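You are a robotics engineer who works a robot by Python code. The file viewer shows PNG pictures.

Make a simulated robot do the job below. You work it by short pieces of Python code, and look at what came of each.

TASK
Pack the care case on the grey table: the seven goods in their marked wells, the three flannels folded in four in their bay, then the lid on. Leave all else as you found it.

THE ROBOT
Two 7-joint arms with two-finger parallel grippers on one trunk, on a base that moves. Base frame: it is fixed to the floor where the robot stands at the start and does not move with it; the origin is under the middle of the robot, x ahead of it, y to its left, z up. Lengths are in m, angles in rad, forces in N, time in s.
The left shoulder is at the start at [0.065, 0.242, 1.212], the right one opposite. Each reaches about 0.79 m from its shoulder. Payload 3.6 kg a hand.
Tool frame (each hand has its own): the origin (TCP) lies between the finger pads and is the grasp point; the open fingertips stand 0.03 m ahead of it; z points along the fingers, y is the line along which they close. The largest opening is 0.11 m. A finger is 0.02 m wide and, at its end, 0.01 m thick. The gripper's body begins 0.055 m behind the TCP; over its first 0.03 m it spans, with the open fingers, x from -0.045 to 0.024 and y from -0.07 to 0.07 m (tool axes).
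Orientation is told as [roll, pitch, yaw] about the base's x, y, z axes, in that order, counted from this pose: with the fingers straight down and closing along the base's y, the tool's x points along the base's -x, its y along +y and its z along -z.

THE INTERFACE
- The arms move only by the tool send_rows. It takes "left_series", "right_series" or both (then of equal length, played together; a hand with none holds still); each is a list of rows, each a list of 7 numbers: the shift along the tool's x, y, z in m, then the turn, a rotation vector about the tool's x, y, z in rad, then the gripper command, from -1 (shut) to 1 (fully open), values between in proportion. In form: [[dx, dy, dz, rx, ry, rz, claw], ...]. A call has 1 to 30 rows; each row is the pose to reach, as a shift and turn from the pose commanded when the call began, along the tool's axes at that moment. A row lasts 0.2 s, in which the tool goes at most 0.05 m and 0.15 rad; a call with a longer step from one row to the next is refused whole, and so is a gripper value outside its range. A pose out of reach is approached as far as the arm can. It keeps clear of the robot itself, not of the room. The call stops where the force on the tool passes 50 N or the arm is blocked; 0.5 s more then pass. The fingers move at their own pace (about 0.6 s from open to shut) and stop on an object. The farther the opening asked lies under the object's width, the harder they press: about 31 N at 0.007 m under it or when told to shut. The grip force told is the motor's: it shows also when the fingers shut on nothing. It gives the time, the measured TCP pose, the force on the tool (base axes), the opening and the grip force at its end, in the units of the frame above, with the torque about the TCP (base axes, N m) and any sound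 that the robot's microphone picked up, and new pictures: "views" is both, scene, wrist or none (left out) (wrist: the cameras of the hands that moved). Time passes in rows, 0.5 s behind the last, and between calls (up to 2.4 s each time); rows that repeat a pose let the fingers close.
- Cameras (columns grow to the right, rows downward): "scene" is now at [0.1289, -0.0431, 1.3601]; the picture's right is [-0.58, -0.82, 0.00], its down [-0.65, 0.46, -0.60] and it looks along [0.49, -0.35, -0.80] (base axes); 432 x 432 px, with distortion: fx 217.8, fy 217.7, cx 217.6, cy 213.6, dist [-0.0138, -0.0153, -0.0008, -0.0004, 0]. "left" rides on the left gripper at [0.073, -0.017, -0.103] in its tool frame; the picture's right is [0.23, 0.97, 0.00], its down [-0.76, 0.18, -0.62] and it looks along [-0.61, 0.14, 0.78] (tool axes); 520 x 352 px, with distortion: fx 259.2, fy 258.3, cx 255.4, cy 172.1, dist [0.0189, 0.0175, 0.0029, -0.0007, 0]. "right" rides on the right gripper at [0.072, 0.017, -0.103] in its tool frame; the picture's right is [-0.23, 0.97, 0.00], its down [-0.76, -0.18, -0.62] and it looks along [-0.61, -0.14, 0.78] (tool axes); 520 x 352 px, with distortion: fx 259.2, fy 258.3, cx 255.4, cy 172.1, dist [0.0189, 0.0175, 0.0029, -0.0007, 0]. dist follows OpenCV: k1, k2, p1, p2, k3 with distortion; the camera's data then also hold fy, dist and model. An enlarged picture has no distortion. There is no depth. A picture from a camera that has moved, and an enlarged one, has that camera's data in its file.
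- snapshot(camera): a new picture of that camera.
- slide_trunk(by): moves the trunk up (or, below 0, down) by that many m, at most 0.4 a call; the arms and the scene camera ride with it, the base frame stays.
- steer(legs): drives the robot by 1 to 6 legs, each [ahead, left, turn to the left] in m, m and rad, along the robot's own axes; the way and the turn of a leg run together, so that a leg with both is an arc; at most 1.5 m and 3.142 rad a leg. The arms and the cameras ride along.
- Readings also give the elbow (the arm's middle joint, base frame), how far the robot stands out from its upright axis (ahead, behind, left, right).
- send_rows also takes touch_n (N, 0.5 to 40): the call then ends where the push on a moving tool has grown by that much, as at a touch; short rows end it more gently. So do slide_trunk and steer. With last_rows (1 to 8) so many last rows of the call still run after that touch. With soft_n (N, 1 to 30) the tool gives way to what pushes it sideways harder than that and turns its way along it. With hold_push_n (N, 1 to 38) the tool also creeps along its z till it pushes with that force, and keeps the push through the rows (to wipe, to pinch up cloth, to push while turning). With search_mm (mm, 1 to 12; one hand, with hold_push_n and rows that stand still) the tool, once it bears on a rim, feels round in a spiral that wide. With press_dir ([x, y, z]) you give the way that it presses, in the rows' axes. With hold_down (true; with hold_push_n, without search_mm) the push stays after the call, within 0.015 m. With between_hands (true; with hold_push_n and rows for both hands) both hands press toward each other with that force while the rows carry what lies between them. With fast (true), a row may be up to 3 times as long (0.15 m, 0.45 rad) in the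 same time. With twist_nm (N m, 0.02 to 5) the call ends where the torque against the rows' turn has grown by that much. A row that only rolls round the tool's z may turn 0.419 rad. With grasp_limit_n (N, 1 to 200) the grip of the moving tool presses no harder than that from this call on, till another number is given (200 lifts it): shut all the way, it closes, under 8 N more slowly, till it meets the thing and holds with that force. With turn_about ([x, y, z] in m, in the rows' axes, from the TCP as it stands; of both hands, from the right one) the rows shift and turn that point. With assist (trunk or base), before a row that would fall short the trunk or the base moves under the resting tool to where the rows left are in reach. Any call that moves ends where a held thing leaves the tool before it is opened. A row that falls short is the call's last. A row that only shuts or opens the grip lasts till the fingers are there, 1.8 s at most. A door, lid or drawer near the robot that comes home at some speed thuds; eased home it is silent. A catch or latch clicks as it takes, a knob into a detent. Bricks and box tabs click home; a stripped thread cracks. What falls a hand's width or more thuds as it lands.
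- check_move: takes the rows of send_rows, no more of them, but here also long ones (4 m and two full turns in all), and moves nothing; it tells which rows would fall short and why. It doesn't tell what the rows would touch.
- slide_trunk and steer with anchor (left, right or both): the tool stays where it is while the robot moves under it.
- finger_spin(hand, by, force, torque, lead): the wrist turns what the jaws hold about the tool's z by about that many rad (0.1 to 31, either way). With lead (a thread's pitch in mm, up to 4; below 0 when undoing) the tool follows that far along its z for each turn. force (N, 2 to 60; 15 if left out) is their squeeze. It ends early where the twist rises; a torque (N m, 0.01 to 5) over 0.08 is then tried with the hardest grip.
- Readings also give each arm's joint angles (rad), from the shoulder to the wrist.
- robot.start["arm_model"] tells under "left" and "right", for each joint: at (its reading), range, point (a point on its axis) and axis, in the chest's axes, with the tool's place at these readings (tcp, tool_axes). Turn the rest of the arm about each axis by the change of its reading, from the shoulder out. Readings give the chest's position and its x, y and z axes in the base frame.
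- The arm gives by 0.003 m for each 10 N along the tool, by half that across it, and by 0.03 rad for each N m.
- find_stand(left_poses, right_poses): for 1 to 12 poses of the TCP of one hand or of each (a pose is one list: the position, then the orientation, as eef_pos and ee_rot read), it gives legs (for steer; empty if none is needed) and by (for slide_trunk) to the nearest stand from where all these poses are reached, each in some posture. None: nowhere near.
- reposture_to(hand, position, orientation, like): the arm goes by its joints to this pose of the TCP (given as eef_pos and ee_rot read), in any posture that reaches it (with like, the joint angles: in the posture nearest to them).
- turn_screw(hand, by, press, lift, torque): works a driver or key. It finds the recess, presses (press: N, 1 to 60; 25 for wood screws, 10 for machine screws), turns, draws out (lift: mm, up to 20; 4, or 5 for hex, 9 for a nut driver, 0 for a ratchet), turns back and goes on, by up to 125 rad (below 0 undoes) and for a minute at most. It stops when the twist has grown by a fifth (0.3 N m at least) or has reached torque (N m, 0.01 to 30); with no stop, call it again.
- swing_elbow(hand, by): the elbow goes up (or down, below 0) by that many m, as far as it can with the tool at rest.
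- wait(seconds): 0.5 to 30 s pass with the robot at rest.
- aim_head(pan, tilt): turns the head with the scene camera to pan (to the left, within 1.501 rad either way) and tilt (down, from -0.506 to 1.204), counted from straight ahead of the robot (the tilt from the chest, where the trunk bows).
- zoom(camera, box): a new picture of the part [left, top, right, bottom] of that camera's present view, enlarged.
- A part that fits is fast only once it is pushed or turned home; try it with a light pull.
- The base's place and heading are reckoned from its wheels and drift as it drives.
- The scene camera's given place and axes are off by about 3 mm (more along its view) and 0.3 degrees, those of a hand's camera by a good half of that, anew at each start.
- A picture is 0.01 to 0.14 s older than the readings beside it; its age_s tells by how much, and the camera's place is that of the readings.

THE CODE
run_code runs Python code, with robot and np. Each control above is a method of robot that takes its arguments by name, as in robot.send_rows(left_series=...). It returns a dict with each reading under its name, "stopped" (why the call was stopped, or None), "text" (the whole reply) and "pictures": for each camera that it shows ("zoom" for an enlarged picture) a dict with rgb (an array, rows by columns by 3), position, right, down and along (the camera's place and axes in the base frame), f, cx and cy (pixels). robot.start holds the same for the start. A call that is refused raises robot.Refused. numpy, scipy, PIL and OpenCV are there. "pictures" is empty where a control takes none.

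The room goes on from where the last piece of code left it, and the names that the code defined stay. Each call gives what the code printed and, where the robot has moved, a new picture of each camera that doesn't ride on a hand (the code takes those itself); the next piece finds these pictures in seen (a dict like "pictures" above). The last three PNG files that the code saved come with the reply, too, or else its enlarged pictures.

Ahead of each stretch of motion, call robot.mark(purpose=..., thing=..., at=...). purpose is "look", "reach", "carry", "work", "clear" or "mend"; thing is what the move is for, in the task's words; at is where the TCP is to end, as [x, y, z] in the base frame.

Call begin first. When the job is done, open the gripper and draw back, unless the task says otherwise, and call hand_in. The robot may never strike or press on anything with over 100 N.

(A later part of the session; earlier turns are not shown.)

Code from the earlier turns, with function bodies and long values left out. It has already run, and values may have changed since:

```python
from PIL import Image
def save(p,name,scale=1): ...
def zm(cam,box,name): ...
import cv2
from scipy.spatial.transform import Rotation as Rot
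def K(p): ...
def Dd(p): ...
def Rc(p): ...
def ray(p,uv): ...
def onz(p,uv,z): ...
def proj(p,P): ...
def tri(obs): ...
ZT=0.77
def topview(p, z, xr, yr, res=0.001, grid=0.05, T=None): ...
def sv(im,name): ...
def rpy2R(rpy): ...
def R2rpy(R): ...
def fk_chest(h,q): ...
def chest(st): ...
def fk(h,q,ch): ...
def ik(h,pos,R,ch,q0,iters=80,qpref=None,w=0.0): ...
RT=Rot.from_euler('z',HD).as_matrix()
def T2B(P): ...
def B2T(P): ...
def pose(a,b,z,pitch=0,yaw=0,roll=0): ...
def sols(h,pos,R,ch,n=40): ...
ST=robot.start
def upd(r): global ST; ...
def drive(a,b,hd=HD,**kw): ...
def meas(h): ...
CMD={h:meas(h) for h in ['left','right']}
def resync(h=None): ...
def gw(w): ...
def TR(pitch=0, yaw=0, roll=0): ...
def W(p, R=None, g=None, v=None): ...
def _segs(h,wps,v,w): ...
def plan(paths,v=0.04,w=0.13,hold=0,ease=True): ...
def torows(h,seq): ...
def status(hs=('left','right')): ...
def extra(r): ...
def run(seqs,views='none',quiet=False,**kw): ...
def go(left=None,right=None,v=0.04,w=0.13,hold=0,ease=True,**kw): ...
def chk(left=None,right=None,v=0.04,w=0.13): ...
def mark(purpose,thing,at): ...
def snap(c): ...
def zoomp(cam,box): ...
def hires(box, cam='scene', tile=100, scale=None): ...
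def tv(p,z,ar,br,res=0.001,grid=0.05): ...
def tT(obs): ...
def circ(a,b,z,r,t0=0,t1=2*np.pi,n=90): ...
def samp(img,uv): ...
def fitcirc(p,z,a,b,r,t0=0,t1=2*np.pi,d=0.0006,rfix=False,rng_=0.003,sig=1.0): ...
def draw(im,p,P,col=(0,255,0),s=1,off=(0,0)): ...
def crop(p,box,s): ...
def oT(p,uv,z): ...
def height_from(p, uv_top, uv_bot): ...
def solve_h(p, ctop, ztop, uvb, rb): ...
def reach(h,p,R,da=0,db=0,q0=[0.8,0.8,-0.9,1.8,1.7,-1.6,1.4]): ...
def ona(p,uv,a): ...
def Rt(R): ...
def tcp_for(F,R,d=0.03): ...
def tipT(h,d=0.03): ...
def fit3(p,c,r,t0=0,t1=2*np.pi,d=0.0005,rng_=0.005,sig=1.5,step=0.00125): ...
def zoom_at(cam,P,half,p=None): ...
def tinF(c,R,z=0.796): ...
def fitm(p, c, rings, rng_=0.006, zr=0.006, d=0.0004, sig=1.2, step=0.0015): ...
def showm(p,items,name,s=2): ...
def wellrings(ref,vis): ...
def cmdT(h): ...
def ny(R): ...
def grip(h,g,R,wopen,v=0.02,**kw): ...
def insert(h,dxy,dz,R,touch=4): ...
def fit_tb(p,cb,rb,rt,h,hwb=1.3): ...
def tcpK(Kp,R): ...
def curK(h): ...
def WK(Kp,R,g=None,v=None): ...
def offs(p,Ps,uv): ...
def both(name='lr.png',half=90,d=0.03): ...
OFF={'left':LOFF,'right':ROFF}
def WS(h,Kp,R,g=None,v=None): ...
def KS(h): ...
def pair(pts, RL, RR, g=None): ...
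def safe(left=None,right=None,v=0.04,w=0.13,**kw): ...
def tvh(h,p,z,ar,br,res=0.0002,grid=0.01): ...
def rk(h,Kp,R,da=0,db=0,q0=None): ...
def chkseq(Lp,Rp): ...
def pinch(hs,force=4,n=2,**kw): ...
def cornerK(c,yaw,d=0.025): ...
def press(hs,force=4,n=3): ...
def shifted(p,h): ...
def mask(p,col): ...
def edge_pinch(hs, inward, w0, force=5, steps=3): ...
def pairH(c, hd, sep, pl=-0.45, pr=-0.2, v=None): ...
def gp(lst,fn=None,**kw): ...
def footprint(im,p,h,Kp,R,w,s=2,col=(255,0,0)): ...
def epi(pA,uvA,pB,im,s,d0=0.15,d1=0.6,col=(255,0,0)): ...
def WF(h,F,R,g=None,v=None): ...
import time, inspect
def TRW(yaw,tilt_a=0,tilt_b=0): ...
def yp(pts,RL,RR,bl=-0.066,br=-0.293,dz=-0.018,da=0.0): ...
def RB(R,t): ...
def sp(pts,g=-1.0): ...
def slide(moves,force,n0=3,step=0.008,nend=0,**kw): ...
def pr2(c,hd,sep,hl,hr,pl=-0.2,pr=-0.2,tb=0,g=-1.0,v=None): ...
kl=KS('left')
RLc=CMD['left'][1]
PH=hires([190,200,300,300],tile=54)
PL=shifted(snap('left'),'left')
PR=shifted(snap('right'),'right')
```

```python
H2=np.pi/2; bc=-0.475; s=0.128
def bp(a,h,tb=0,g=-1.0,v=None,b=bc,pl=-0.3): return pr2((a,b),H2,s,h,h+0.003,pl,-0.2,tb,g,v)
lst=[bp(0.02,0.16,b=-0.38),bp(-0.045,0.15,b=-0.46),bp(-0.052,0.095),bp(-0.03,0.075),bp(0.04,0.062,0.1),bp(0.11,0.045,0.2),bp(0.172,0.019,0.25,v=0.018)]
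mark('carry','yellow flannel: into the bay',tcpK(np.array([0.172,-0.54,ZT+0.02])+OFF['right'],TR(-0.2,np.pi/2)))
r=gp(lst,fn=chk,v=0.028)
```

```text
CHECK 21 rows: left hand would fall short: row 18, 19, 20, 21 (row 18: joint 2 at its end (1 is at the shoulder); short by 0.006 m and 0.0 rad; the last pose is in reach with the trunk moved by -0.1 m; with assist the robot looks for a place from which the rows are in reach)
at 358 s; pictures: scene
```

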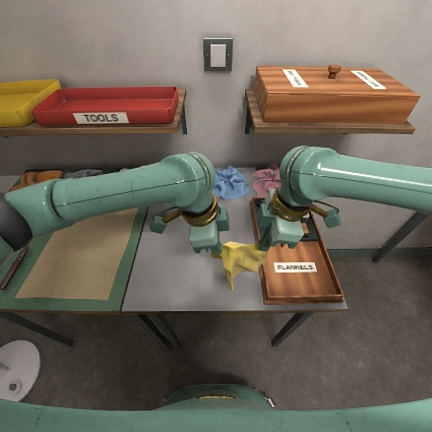

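```python
def bp(a,h,tb=0,g=-1.0,v=None,b=bc,pl=-0.3,tl=0.0):
    return (pr2((a,b),H2,s,h,h+0.003,pl,-0.2,tl,g,v)[0], pr2((a,b),H2,s,h,h+0.003,pl,-0.2,tb,g,v)[1])
lst=[bp(0.02,0.16,b=-0.38),bp(-0.045,0.15,b=-0.46),bp(-0.052,0.095),bp(-0.03,0.075),bp(0.04,0.062,0.1),bp(0.11,0.045,0.2,pl=-0.35),bp(0.172,0.019,0.25,v=0.018,pl=-0.42,tl=0.05)]
r=gp(lst,v=0.028)
PH=hires([230,215,350,320],tile=54); save(PH,'h.png',1); save(snap('left'),'l.png',2); save(snap('right'),'r.png',2)
```

```text
CHECK 21 rows: every row is in reach
L T [ 0.1682 -0.4222  0.8301] rpy [-0.063 -0.415 -1.547] F [-0.8 -1.6  1.7] w 0.0029 gf 8.5 q [ 1.18 -0.39 -1.28  0.48  1.64 -1.29 -0.45] elb [-0.02 -0.15  1.08]
R T [ 0.1781 -0.5353  0.8331] rpy [ 0.262 -0.19   1.518] F [-2.4  3.5  3. ] w 0.0029 gf 31.4 q [ 1.3   0.7  -1.55  1.14  2.18 -1.66 -0.65] elb [-0.03 -0.67  1.11]
  >> left joints allow a turn about the tool's z of: [2.443, -3.316]
  >> right joints allow a turn about the tool's z of: [4.014, -2.443]
at 363 s; pictures: scene, h.png, l.png, r.png
```

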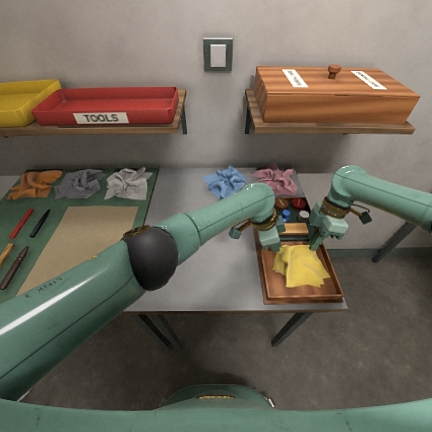

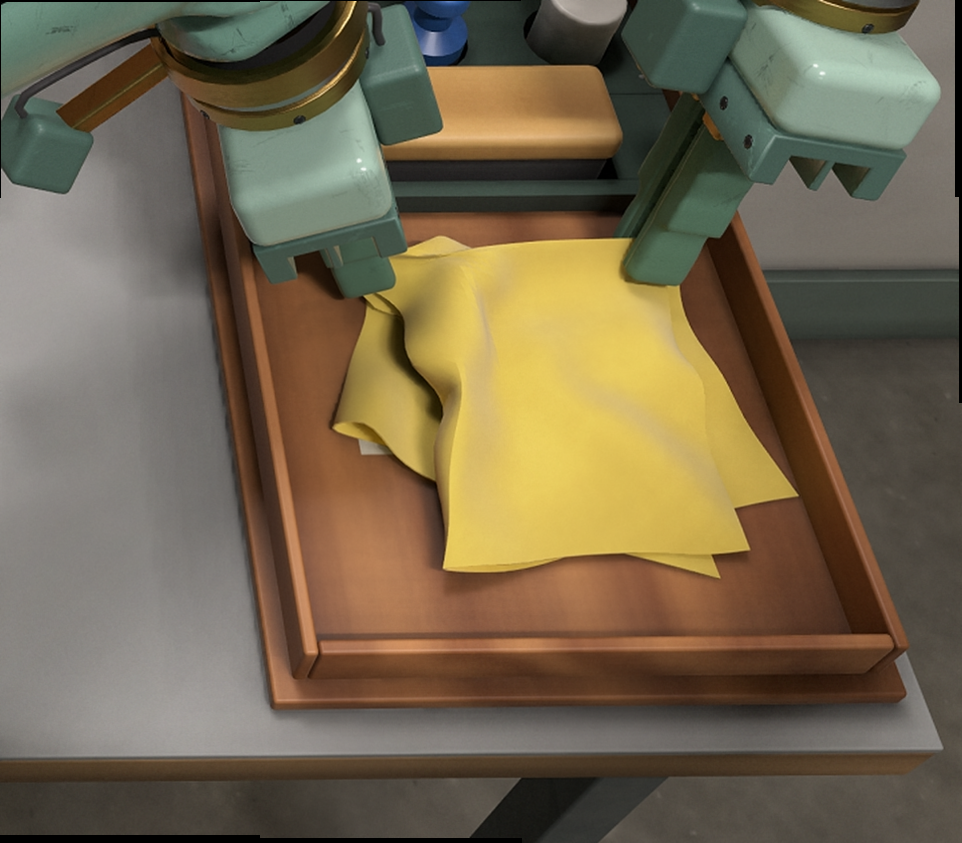

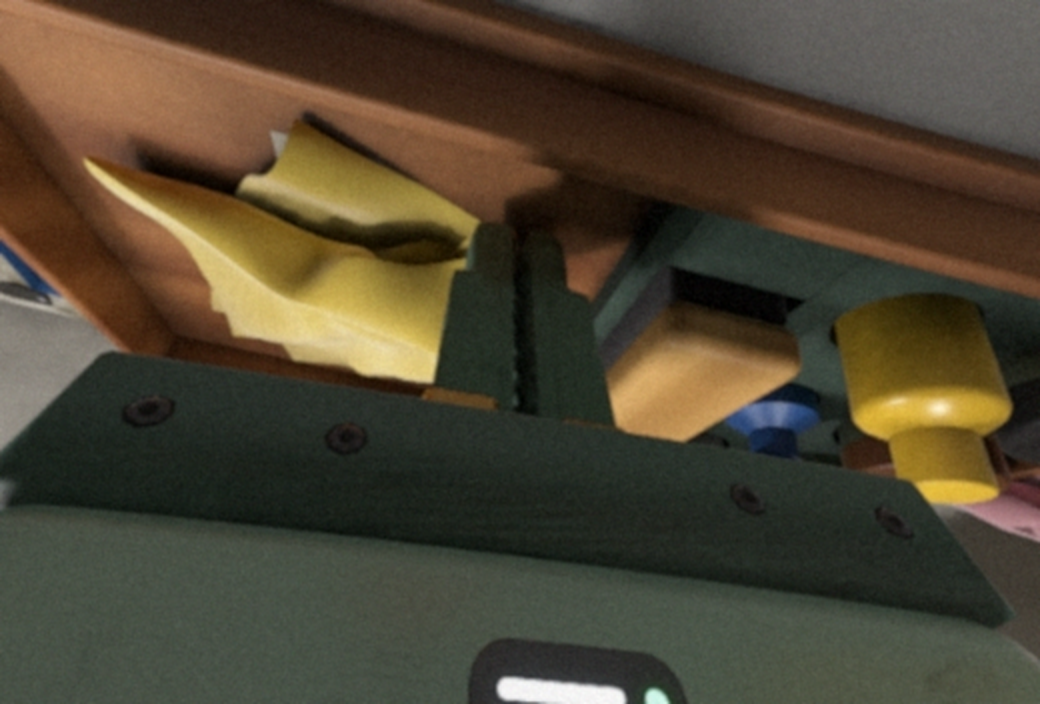

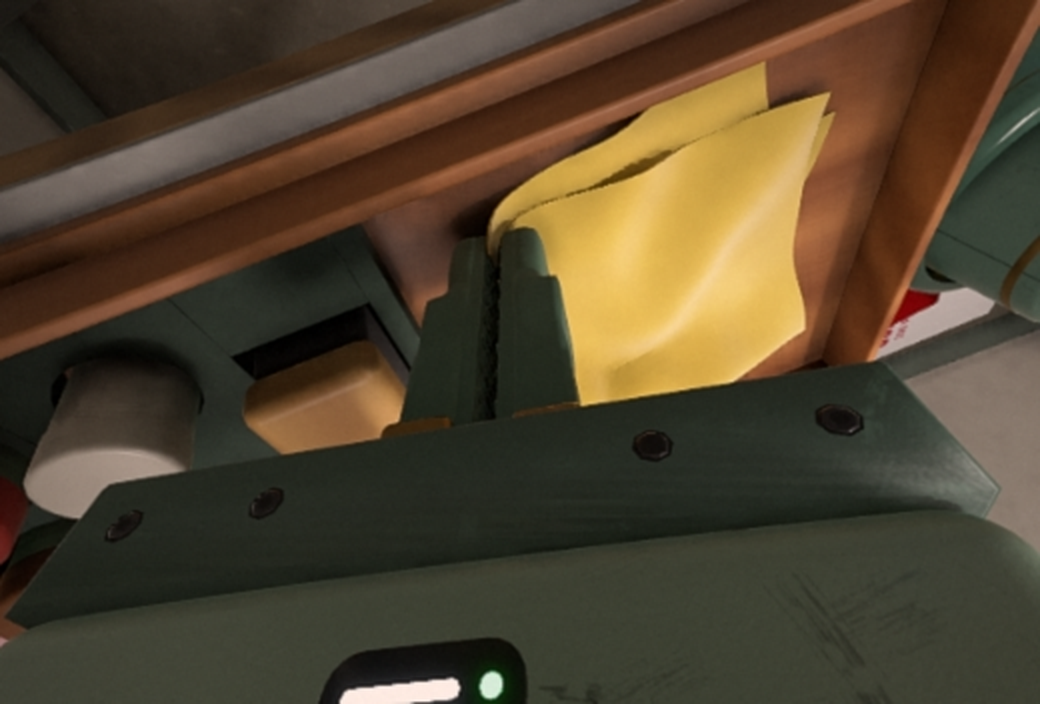

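```python
kl=KS('left'); RLc=CMD['left'][1]
mark('clear','yellow flannel',tcpK(np.array([0.13,-0.36,ZT+0.09])+OFF['left'],RLc))
r=safe(left=[WS('left',kl+[0.001,0,0.003],RLc,gw(0.022),0.002),WS('left',kl+[0,0.02,0.04],RLc,gw(0.025)),WS('left',[0.13,-0.35,ZT+0.085],TR(-0.42,-1.55),gw(0.025))],v=0.025)
PH=hires([230,215,350,320],tile=54); save(PH,'h.png',1); save(snap('left'),'l.png',2); sv(tv(PH,ZT+0.014,(0.0,0.24),(-0.6,-0.35),res=0.0003,grid=0.02),'t.png')
```

```text
CHECK 7 rows: every row is in reach
L T [ 0.1239 -0.3615  0.8964] rpy [ 0.003 -0.415 -1.546] F [-0.2 -0.4 -0.5] w 0.024 gf 0.1 q [ 1.21  0.06 -1.38  1.39  1.59 -1.45  0.13] elb [ 0.01 -0.02  1.07]
  >> left joints allow a turn about the tool's z of: [3.142, -2.793]
at 365 s; pictures: scene, h.png, l.png, t.png
```

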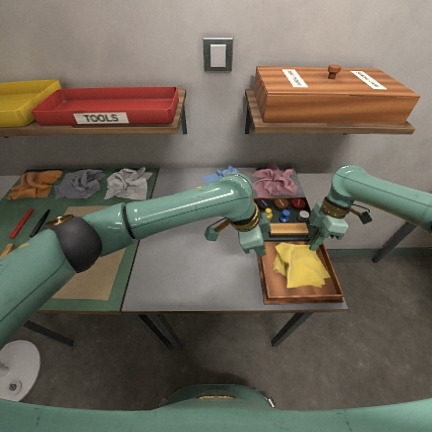

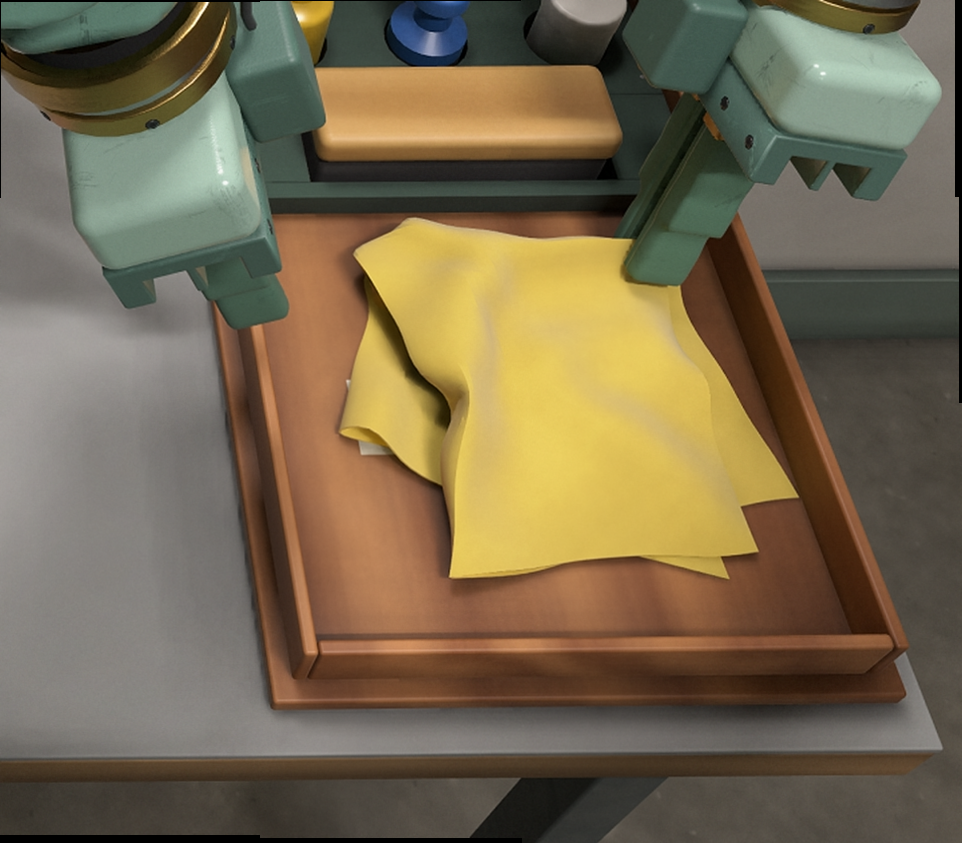

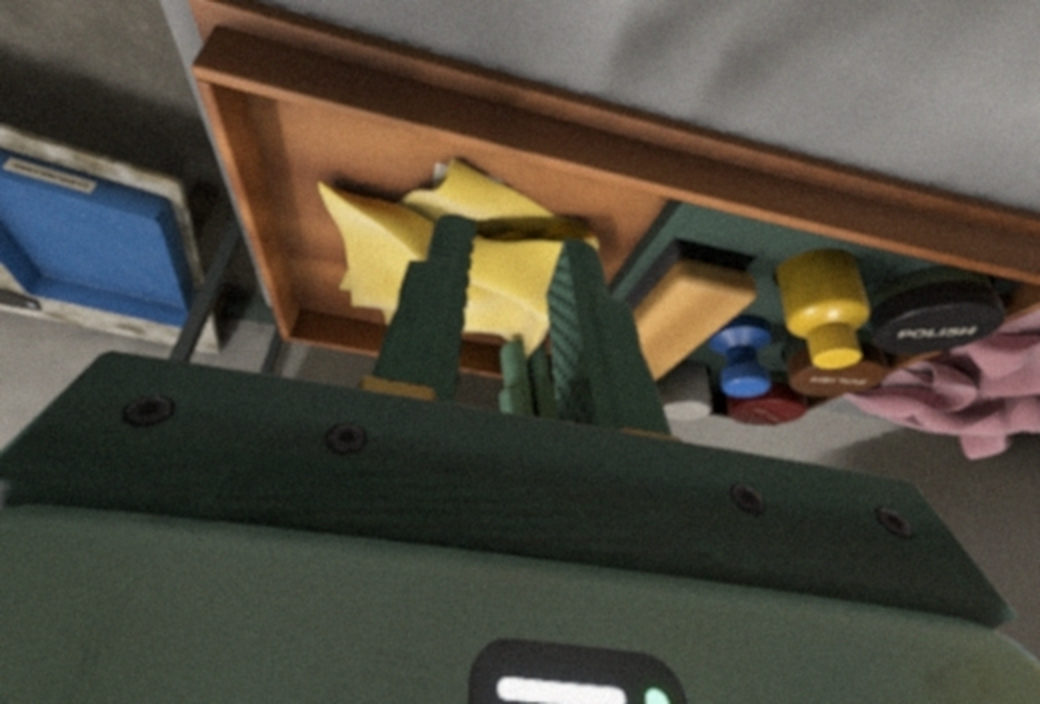

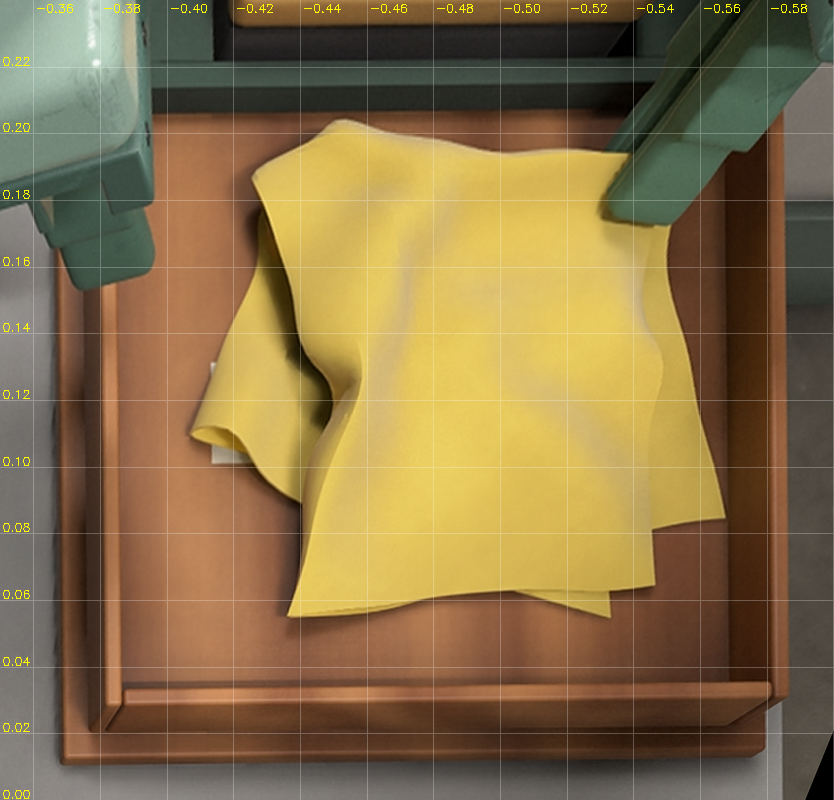

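```python
print(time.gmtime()[3:5])
def pose(h,F,R): 
    p=T2B(tcp_for(np.array(F,float)+OFF[h],R)); return [float(x) for x in np.r_[p,Rot.from_matrix(R@rpy2R([0,0,0]).T).as_euler('xyz')]]
print(pose('left',tipT('left')-OFF['left'],CMD['left'][1]),ST['left_eef_pos'],ST['left_ee_rot'])
for bcen in (-0.19,-0.24):
  for pit,tb in ((-0.35,-1.1),(-0.6,-1.1),(-0.6,-1.35),(-0.75,-1.35)):
    RLg=RB(TR(pit,-np.pi/2),tb); RRg=RB(TR(pit,np.pi/2),tb)
    Lp=[WF('left',[-0.03,bcen+0.07,ZT+0.1],RLg),WF('left',[-0.045,bcen+0.075,ZT+0.01],RLg),WF('left',[-0.008,bcen+0.04,ZT],RLg)]
    Rp=[WF('right',[-0.03,bcen-0.07,ZT+0.1],RRg),WF('right',[-0.045,bcen-0.075,ZT+0.01],RRg),WF('right',[-0.008,bcen-0.04,ZT],RRg)]
    print(bcen,pit,tb,end=' '); chk(left=Lp,right=Rp)
```

```text
(12, 54)
[0.5039917368761628, -0.2090277357654169, 0.8963393021351407, 2.220446049250313e-16, -0.41999999999999993, -1.2720000000000005] [0.5039, -0.2092, 0.8964] [0.003, -0.415, -1.268]
-0.19 -0.35 -1.1 CHECK 16 rows: left hand would fall short: row 9, 10, 11, 12, 13 (row 9: the arm would meet the robot's body; short by 0.004 m and 0.017 rad; another posture of the arm reaches the last pose; with assist the robot looks for a place from which the rows are in reach)
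right hand would fall short: row 10, 11, 12, 13, 14, 15, 16 (row 10: the arm would meet the robot's body; short by 0.011 m and 0.035 rad; another posture of the arm reaches the last pose; with assist the robot looks for a place from which the rows are in reach)
-0.19 -0.6 -1.1 CHECK 16 rows: right hand would fall short: row 12 (row 12: the arm would meet the robot's body; short by 0.015 m and 0.052 rad; another posture of the arm reaches the last pose; with assist the robot looks for a place from which the rows are in reach)
-0.19 -0.6 -1.35 CHECK 18 rows: every row is in reach
-0.19 -0.75 -1.35 CHECK 18 rows: every row is in reach
-0.24 -0.35 -1.1 CHECK 16 rows: left hand would fall short: row 8, 9, 10, 11, 12, 13, 14, 15, 16 (row 8: the arm would meet the robot's body; short by 0.013 m and 0.052 rad; another posture of the arm reaches the last pose; with assist the robot looks for a place from which the rows are in reach)
right hand would fall short: row 11, 12, 13, 14 (row 11: the arm would meet the robot's body; short by 0.014 m and 0.052 rad; another posture of the arm reaches the last pose; with assist the robot looks for a place from which the rows are in reach)
-0.24 -0.6 -1.1 CHECK 16 rows: every row is in reach
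-0.24 -0.6 -1.35 CHECK 18 rows: every row is in reach
-0.24 -0.75 -1.35 CHECK 18 rows: every row is in reach
at 365 s; pictures: scene
```

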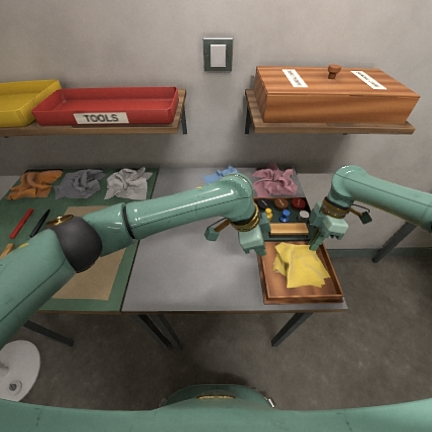

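```python
kr=KS('right'); kl=KS('left')
RL=TR(-1.25,-1.4); Fl=np.array([0.13,-0.09,ZT+0.2])
RRa=TR(-0.1,-1.3)
mark('mend','yellow flannel: take it out to fold it again',tcp_for(np.array([0.15,-0.28,ZT+0.29])+OFF['right'],RRa))
Lp=[WS('left',[0.13,-0.28,ZT+0.13],TR(-0.55,-1.5),gw(0.035)),WF('left',[0.13,-0.19,ZT+0.17],TR(-0.8,-1.45),gw(0.04)),WF('left',[0.13,-0.12,ZT+0.19],TR(-1.05,-1.4),gw(0.04)),WF('left',Fl,RL,gw(0.04))]
Rp=[WS('right',[0.15,-0.525,ZT+0.10],TR(-0.15,1.45),-1.0),WF('right',[0.13,-0.48,ZT+0.21],TR(-0.15,0.8),-1.0),WF('right',[0.14,-0.37,ZT+0.27],TR(-0.1,-0.25),-1.0),WF('right',[0.15,-0.28,ZT+0.29],RRa,-1.0)]
r=safe(left=Lp,right=Rp,v=0.035,w=0.14)
```

```text
CHECK 24 rows: every row is in reach
L T [ 0.1192 -0.0774  0.9916] rpy [ 0.005 -1.239 -1.397] F [-0.3 -1.   0.1] w 0.041 gf 0.0 q [ 0.59  1.   -0.67  1.88  2.39 -0.98 -0.94] elb [-0.16  0.25  1.06]
R T [ 0.1494 -0.2771  1.0991] rpy [-0.003 -0.101 -1.299] F [-9.7  0.5 -2.5] w 0.0029 gf 31.1 q [ 2.23  0.13 -2.04  1.51  2.57 -1.61  2.95] elb [ 0.01 -0.5   1.36]
  >> left joints allow a turn about the tool's z of: [3.142, -4.363]
  >> right joints allow a turn about the tool's z of: [0.349, -6.283]
at 370 s; pictures: scene
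```

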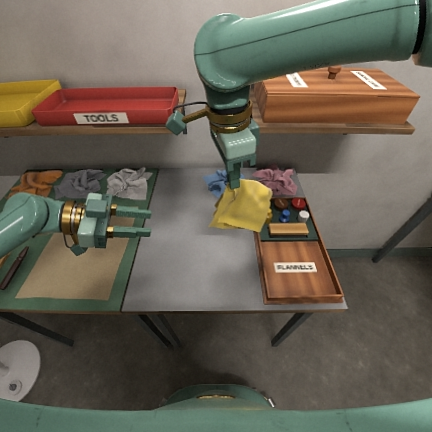

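```python
PH=hires([170,160,280,260],tile=48); print(PH['rgb'].shape); save(PH,'h.png',1); ZL=zoomp('left',[130,20,390,200]); save(ZL,'l.png',2); ZR=snap('right'); save(ZR,'r.png',2)
```

```text
(900, 989, 3)
at 371 s; pictures: h.png, l.png, r.png
```

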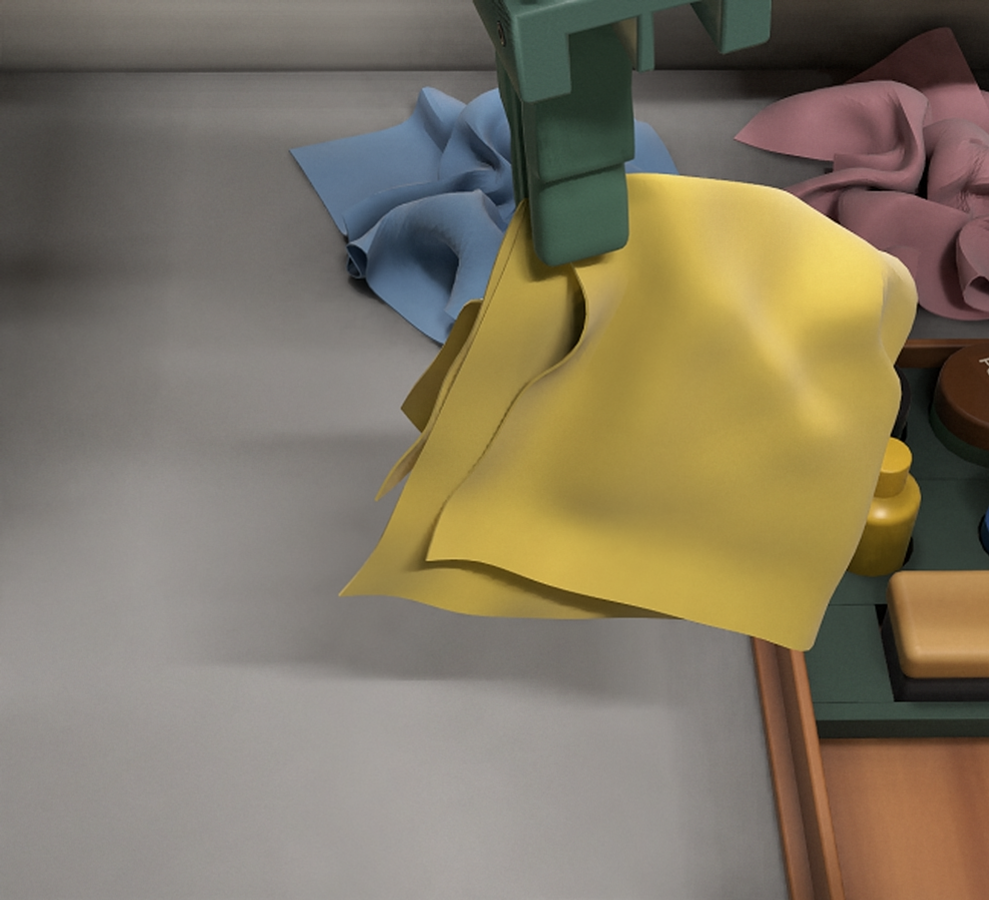

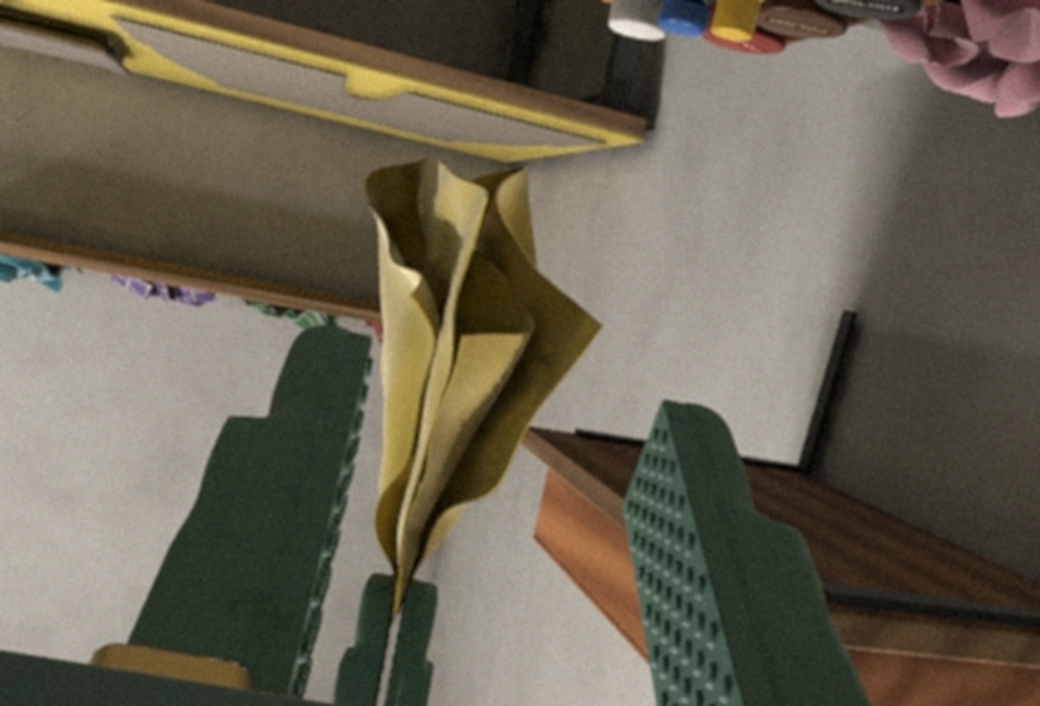

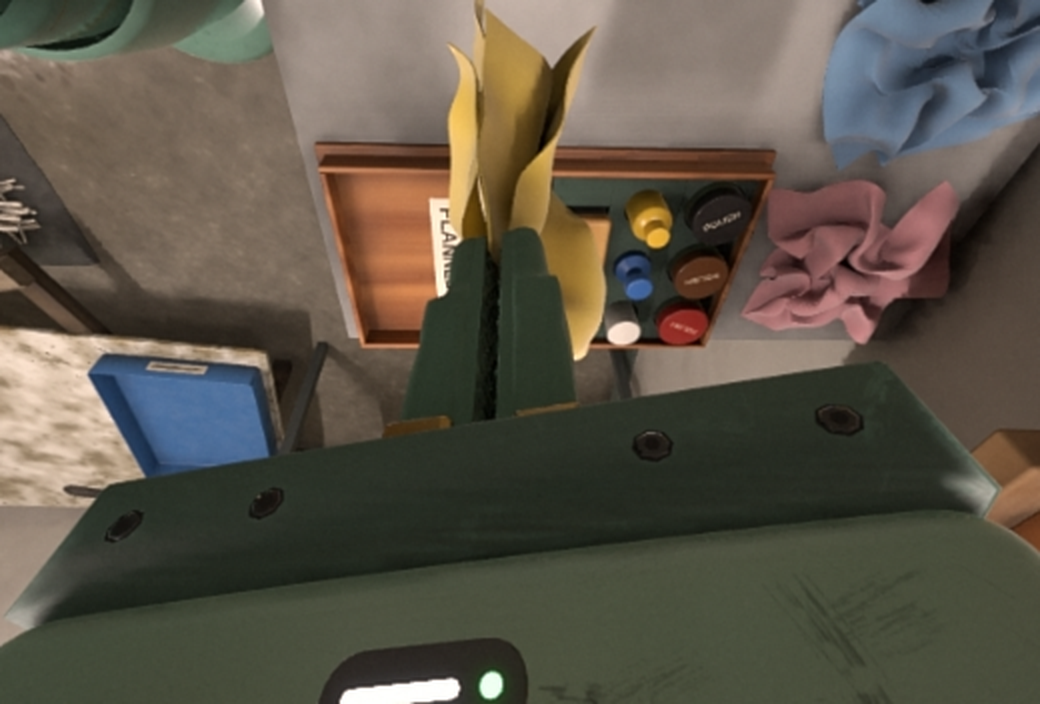

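```python
PL=shifted(ZL,'left'); PR=shifted(ZR,'right')
P={}
P['TR']=tT([(PH,(428,560)),(PL,(415/2,280/2)),(PR,(448/2,45/2))])
P['BR']=tT([(PH,(340,595)),(PL,(470/2,240/2))])
P['BL']=tT([(PH,(376,500)),(PL,(458/2,336/2))])
P['TL']=tT([(PH,(402,408)),(PL,(601/2,325/2)),(PR,(594/2,27/2))])
P['nearfold']=tT([(PH,(808,650)),(PL,(372/2,182/2))])
for k,v in P.items(): print(k,v)
print(KS('right'))
im=np.array(Image.fromarray(ZL['rgb']).resize((1040,706)))
for uv,c in [((340,595),(255,0,0)),((376,500),(0,255,0)),((808,650),(0,0,255)),((428,560),(255,0,255))]:
    epi(PH,uv,PL,im,2,0.35,0.6,c)
sv(im,'l.png')
```

```text
TR (array([ 0.1368, -0.2462,  0.963 ]), [0.0038, 0.0073, 0.0095])
BR (array([ 0.1489, -0.2216,  0.9438]), [0.0031, 0.0031])
BL (array([ 0.1557, -0.2324,  0.9713]), [0.0002, 0.0002])
TL (array([ 0.1915, -0.2382,  0.9624]), [0.0045, 0.0073, 0.0102])
nearfold (array([ 0.1381, -0.3505,  0.9324]), [0.0025, 0.0025])
[ 0.1494 -0.2695  1.0552]
at 371 s; pictures: l.png
```

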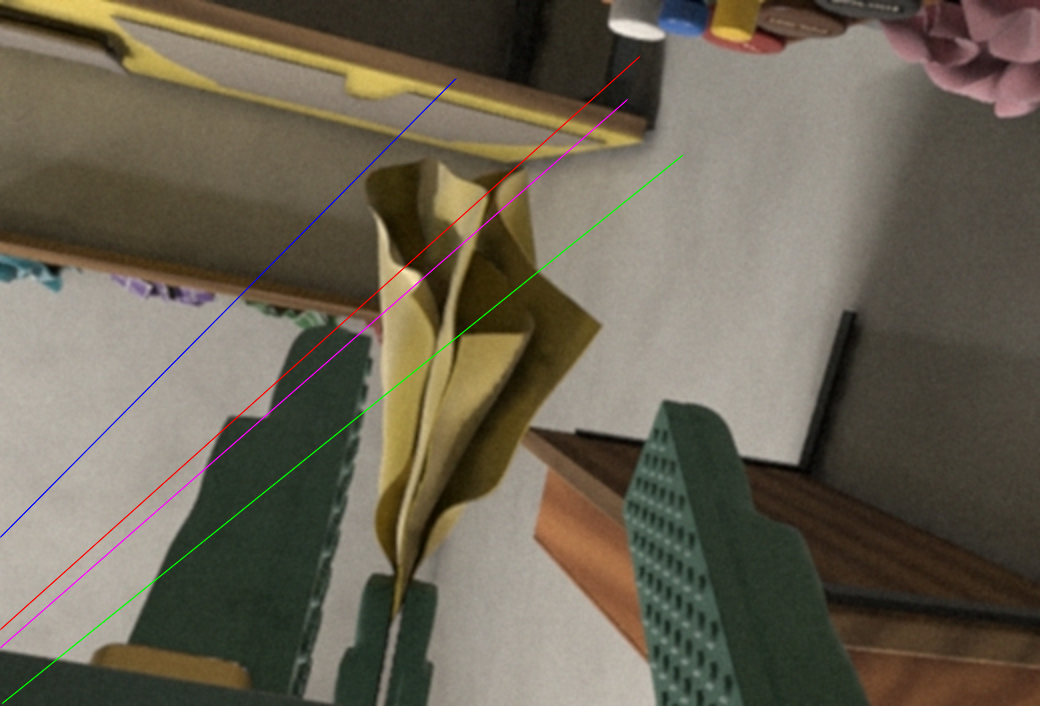

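```python
def onb(p,uv,b):
    o=B2T(p['position']); d=ray(p,uv)[0]@RT
    return o+d*(b-o[1])/d[1]
for uv in [(525,168),(372,182),(435,160),(535,265)]:
    print(uv,[onb(PL,np.array(uv)/2,b).round(3) for b in (-0.29,-0.32,-0.35,-0.38)])
for uv in [(580,358),(603,290),(550,197)]:
    print('R',uv,[onb(PR,np.array(uv)/2,b).round(3) for b in (-0.32,-0.35,-0.38)])
for uv in [(900,265),(918,305),(790,190),(900,400)]:
    print('S',uv,[ona(PH,uv,a).round(3) for a in (0.15,0.17,0.19,0.21)])
save(zoomp('left',[185,40,305,180]),'z.png',2)
```

```text
(525, 168) [array([ 0.18, -0.29,  0.92]), array([ 0.188, -0.32 ,  0.918]), array([ 0.196, -0.35 ,  0.916]), array([ 0.204, -0.38 ,  0.914])]
(372, 182) [array([ 0.132, -0.29 ,  0.936]), array([ 0.136, -0.32 ,  0.935]), array([ 0.14 , -0.35 ,  0.934]), array([ 0.144, -0.38 ,  0.933])]
(435, 160) [array([ 0.151, -0.29 ,  0.925]), array([ 0.156, -0.32 ,  0.923]), array([ 0.162, -0.35 ,  0.921]), array([ 0.167, -0.38 ,  0.919])]
(535, 265) [array([ 0.19 , -0.29 ,  0.949]), array([ 0.199, -0.32 ,  0.949]), array([ 0.208, -0.35 ,  0.95 ]), array([ 0.217, -0.38 ,  0.95 ])]
R (580, 358) [array([ 0.177, -0.32 ,  1.056]), array([ 0.184, -0.35 ,  1.026]), array([ 0.192, -0.38 ,  0.997])]
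R (603, 290) [array([ 0.19 , -0.32 ,  1.017]), array([ 0.201, -0.35 ,  0.978]), array([ 0.212, -0.38 ,  0.94 ])]
R (550, 197) [array([ 0.174, -0.32 ,  0.941]), array([ 0.181, -0.35 ,  0.885]), array([ 0.188, -0.38 ,  0.829])]
S (900, 265) [array([ 0.15 , -0.355,  1.06 ]), array([ 0.17 , -0.361,  1.042]), array([ 0.19 , -0.368,  1.024]), array([ 0.21 , -0.374,  1.006])]
S (918, 305) [array([ 0.15 , -0.361,  1.048]), array([ 0.17 , -0.368,  1.029]), array([ 0.19 , -0.375,  1.01 ]), array([ 0.21 , -0.382,  0.991])]
S (790, 190) [array([ 0.15 , -0.326,  1.083]), array([ 0.17 , -0.331,  1.066]), array([ 0.19 , -0.336,  1.049]), array([ 0.21 , -0.341,  1.032])]
S (900, 400) [array([ 0.15 , -0.363,  1.016]), array([ 0.17 , -0.37 ,  0.995]), array([ 0.19 , -0.377,  0.974]), array([ 0.21 , -0.384,  0.953])]
at 371 s; pictures: z.png
```

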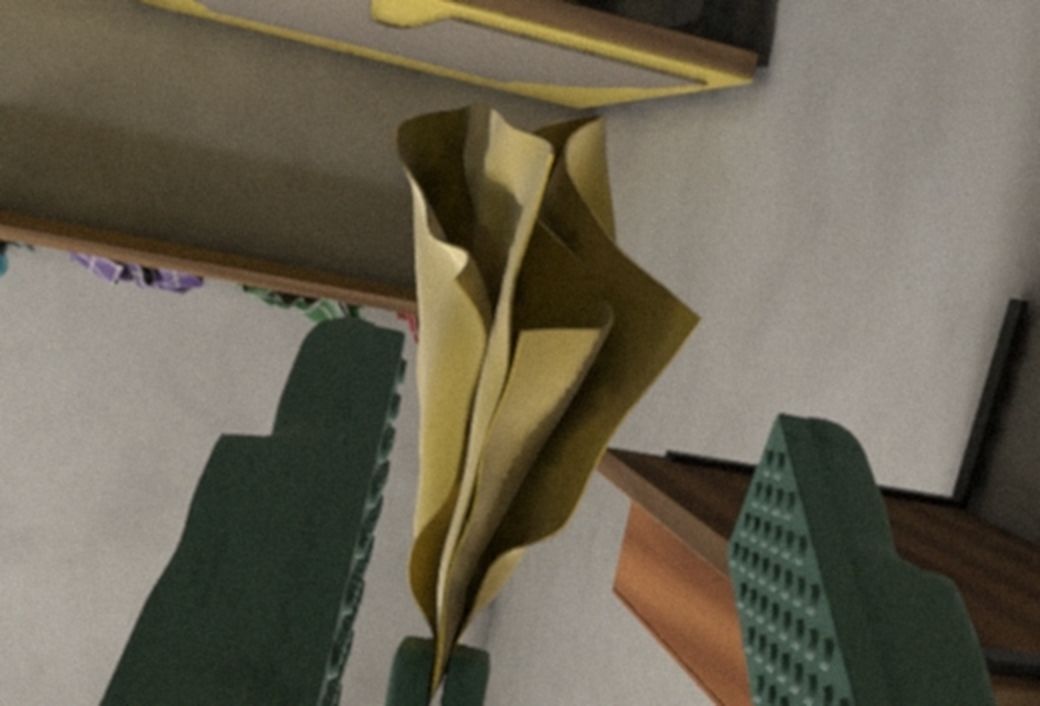

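```python
def Rb(tb,yaw=-1.45,pit=-0.45): return RB(TR(pit,yaw),tb)
bk=-0.415
Rp=[WS('right',[0.05,-0.36,ZT+0.21],Rb(0,-1.4,-0.3),-1.0),WS('right',[-0.04,bk,ZT+0.145],Rb(0),-1.0),WS('right',[-0.048,bk,ZT+0.10],Rb(0),-1.0),WS('right',[-0.025,bk,ZT+0.08],Rb(0.05),-1.0),
    WS('right',[0.04,bk,ZT+0.065],Rb(0.2),-1.0),WS('right',[0.11,bk,ZT+0.045],Rb(0.35),-1.0),WS('right',[0.168,bk,ZT+0.02],Rb(0.35),-1.0,0.018)]
r=chk(right=Rp,v=0.028)
```

```text
CHECK 23 rows: right hand would fall short: row 8, 9, 10, 11, 12, 13, 14, 15, 16, 17, 18, 19 (row 8: joint 3, 7 at its end (1 is at the shoulder); short by 0.022 m and 0.035 rad; another posture of the arm reaches the last pose; with assist the robot looks for a place from which the rows are in reach)
at 371 s; pictures: scene
```

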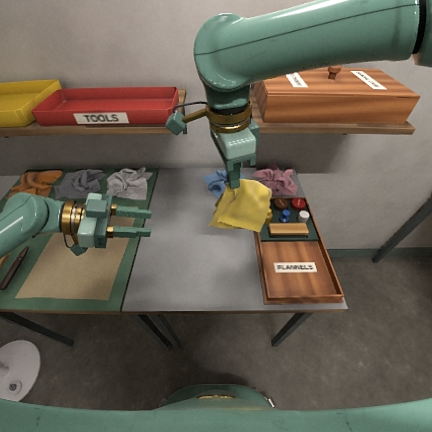

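```python
def RA(R,t): return RT@Rot.from_euler('x',t).as_matrix()@RT.T@R
def Rb(ta,yaw=0.1,pit=-0.45): return RA(TR(pit,yaw),-ta)
ak=0.055
Rp=[WS('right',[0.11,-0.42,ZT+0.24],Rb(0,-0.6,-0.3),-1.0),WS('right',[0.065,-0.58,ZT+0.18],Rb(0,0.0),-1.0),WS('right',[ak,-0.645,ZT+0.15],Rb(0),-1.0),WS('right',[ak,-0.65,ZT+0.10],Rb(0),-1.0),WS('right',[ak,-0.625,ZT+0.08],Rb(0.05),-1.0),
    WS('right',[ak,-0.56,ZT+0.065],Rb(0.2),-1.0),WS('right',[ak,-0.49,ZT+0.047],Rb(0.35),-1.0),WS('right',[ak,-0.428,ZT+0.021],Rb(0.35),-1.0,0.018)]
r=chk(right=Rp,v=0.032)
print(Rt(Rb(0.35))[:,2])
```

```text
CHECK 26 rows: every row is in reach
[ 0.4328 -0.268  -0.8607]
at 371 s; pictures: scene
```

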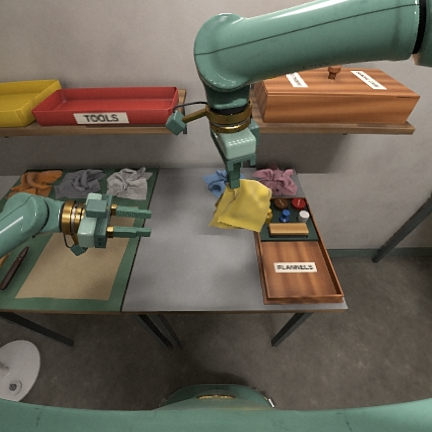

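```python
mark('carry','yellow flannel: into the bay',tcpK(np.array([ak,-0.428,ZT+0.021])+OFF['right'],Rb(0.35)))
r=safe(right=Rp[:3],v=0.034)
PH=hires([290,200,420,330],tile=60); save(PH,'h.png',1); ZR=snap('right'); save(ZR,'r.png',2)
```

```text
CHECK 14 rows: every row is in reach
R T [ 0.0499 -0.6456  0.9618] rpy [-0.002 -0.441  0.097] F [-4.8  1.1  0. ] w 0.0026 gf 30.8 q [ 2.    1.69 -2.15  2.31  1.42 -1.2   0.98] elb [-0.27 -0.8   1.19]
  >> right joints allow a turn about the tool's z of: [1.92, -3.84]
at 376 s; pictures: scene, h.png, r.png
```

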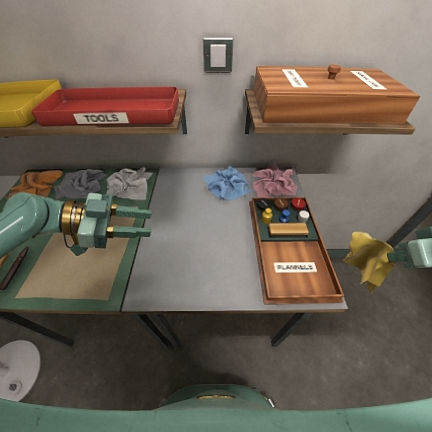

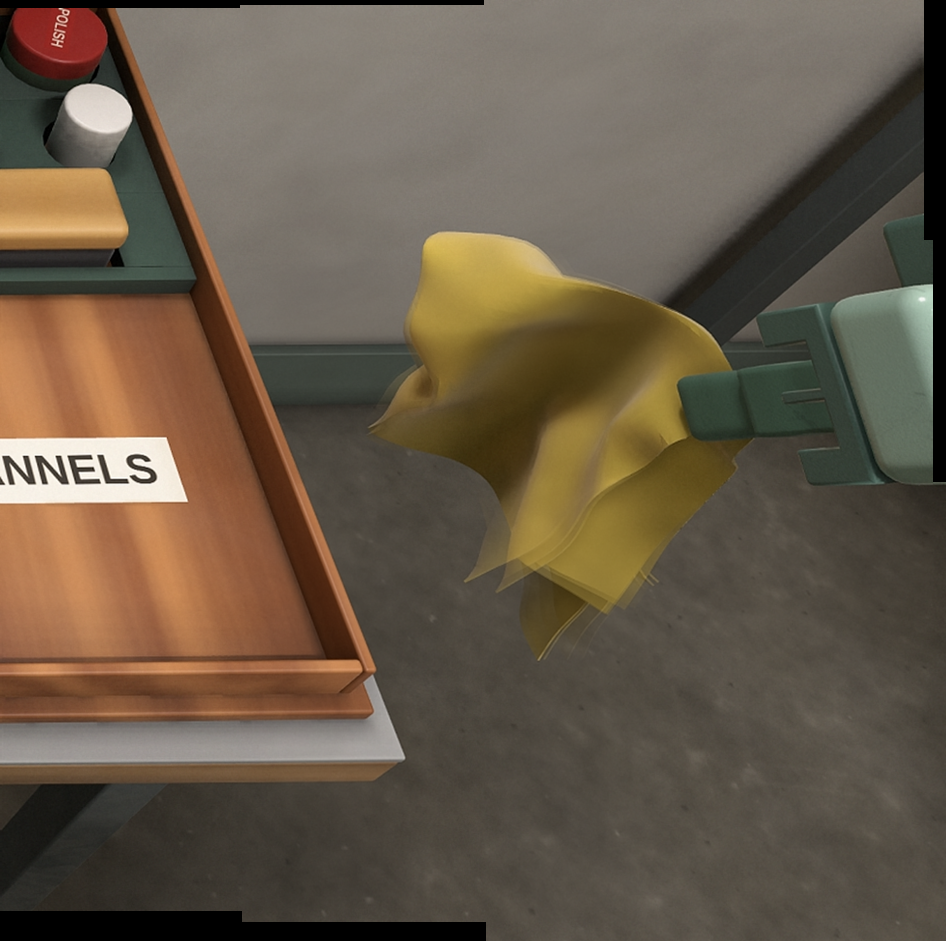

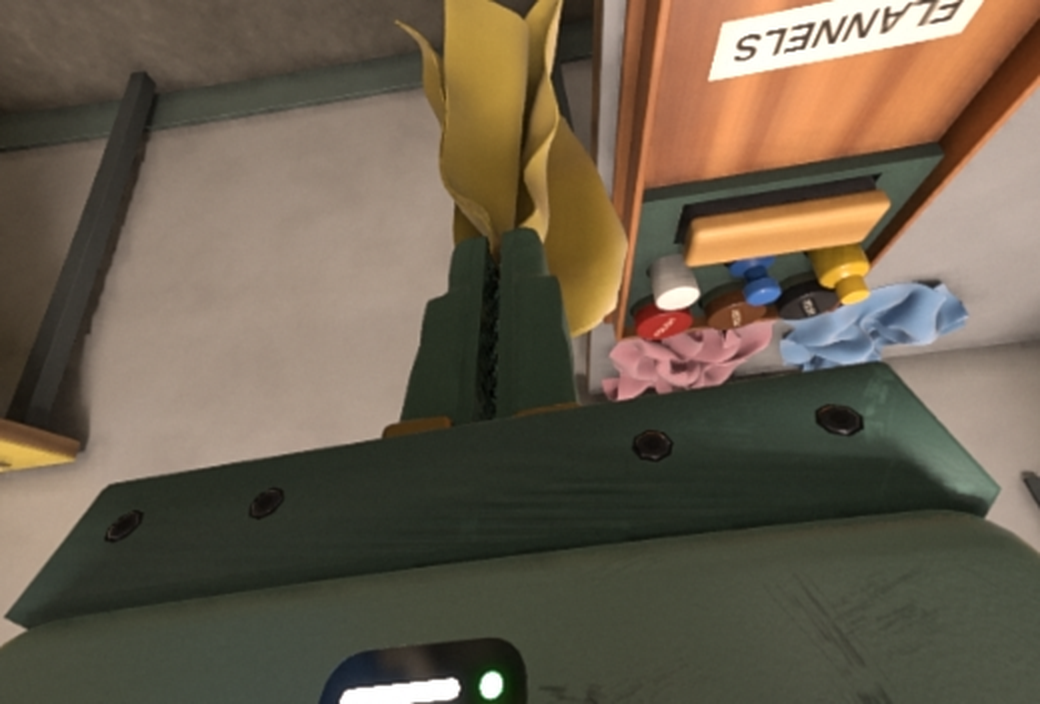

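```python
PH=hires([330,220,410,305],tile=48); save(PH,'h.png',1); print(PH['rgb'].shape)
# side view in the plane b=-0.64
A,Z=np.meshgrid(np.arange(-0.03,0.24,0.0004),np.arange(0.98,0.76,-0.0004))
Pp=np.stack([A,np.full_like(A,-0.64),Z],-1).reshape(-1,3)
uv=proj(PH,T2B(Pp)).reshape(A.shape+(2,)).astype(np.float32)
im=cv2.remap(PH['rgb'],uv[...,0],uv[...,1],cv2.INTER_LINEAR)
for a in np.arange(0,0.24,0.05):
    x=int((a+0.03)/0.0004); cv2.line(im,(x,0),(x,im.shape[0]),(255,255,255),1); cv2.putText(im,'%.2f'%a,(x+2,12),0,0.4,(255,255,0))
for z in np.arange(0.8,0.98,0.05):
    y=int((0.98-z)/0.0004); cv2.line(im,(0,y),(im.shape[1],y),(255,255,255),1); cv2.putText(im,'%.2f'%z,(2,y-2),0,0.4,(255,255,0))
sv(im,'t.png')
```

```text
(760, 723, 3)
at 377 s; pictures: h.png, t.png
```

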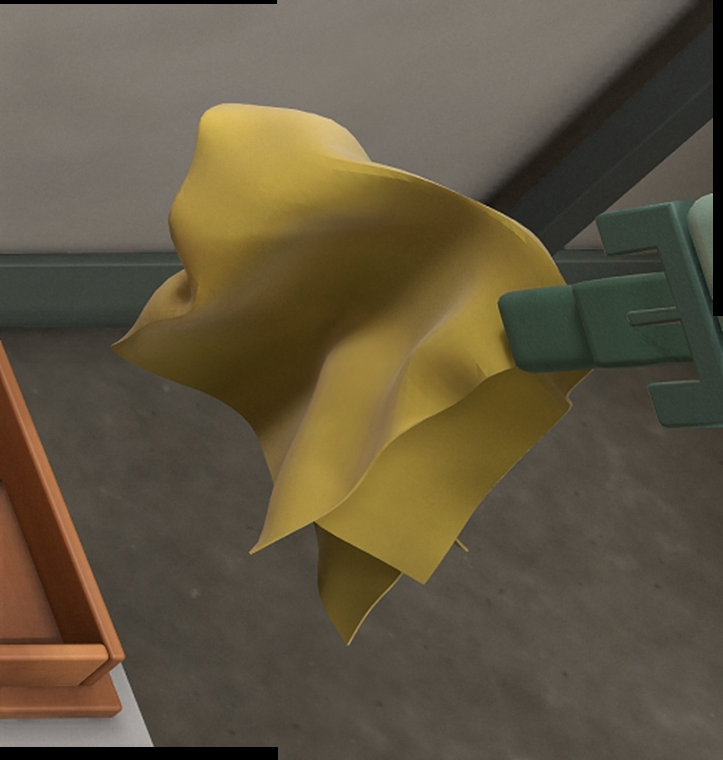

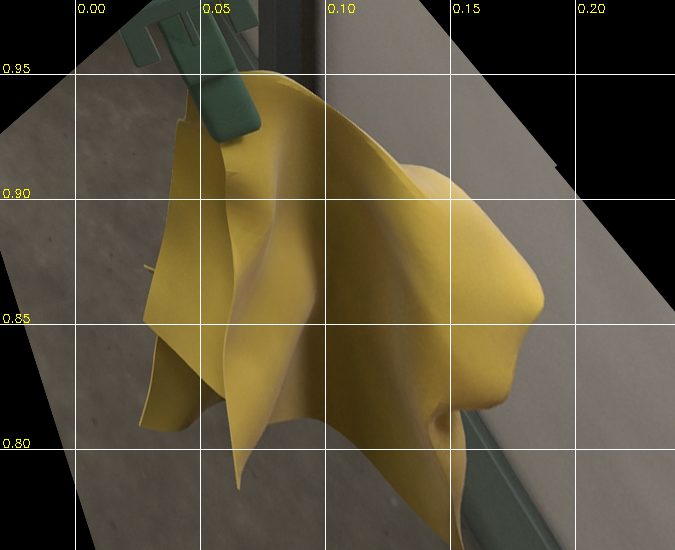

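```python
ak=0.066
def Rb(ta,yaw=0.0,pit=-0.5): return RA(TR(pit,yaw),-ta)
Rp=[WS('right',[ak,-0.655,ZT+0.105],Rb(0),-1.0),WS('right',[ak,-0.63,ZT+0.085],Rb(0.05),-1.0),
    WS('right',[ak,-0.56,ZT+0.068],Rb(0.2),-1.0),WS('right',[ak,-0.49,ZT+0.048],Rb(0.35,0.1),-1.0),WS('right',[ak-0.003,-0.425,ZT+0.021],Rb(0.35,0.15),-1.0,0.018)]
r=safe(right=Rp,v=0.028)
PH=hires([230,215,350,320],tile=54); save(PH,'h.png',1); save(snap('right'),'r.png',2); save(snap('left'),'l.png',2)
```

```text
CHECK 14 rows: every row is in reach
R T [ 0.0554 -0.4156  0.8315] rpy [-0.382 -0.41   0.324] F [-5.1  1.5  2.7] w 0.0026 gf 31.0 q [ 1.4   0.56 -2.08  2.14  1.14 -1.9   2.22] elb [-0.01 -0.63  1.12]
  >> right joints allow a turn about the tool's z of: [2.269, -5.411]
at 380 s; pictures: scene, h.png, r.png, l.png
```

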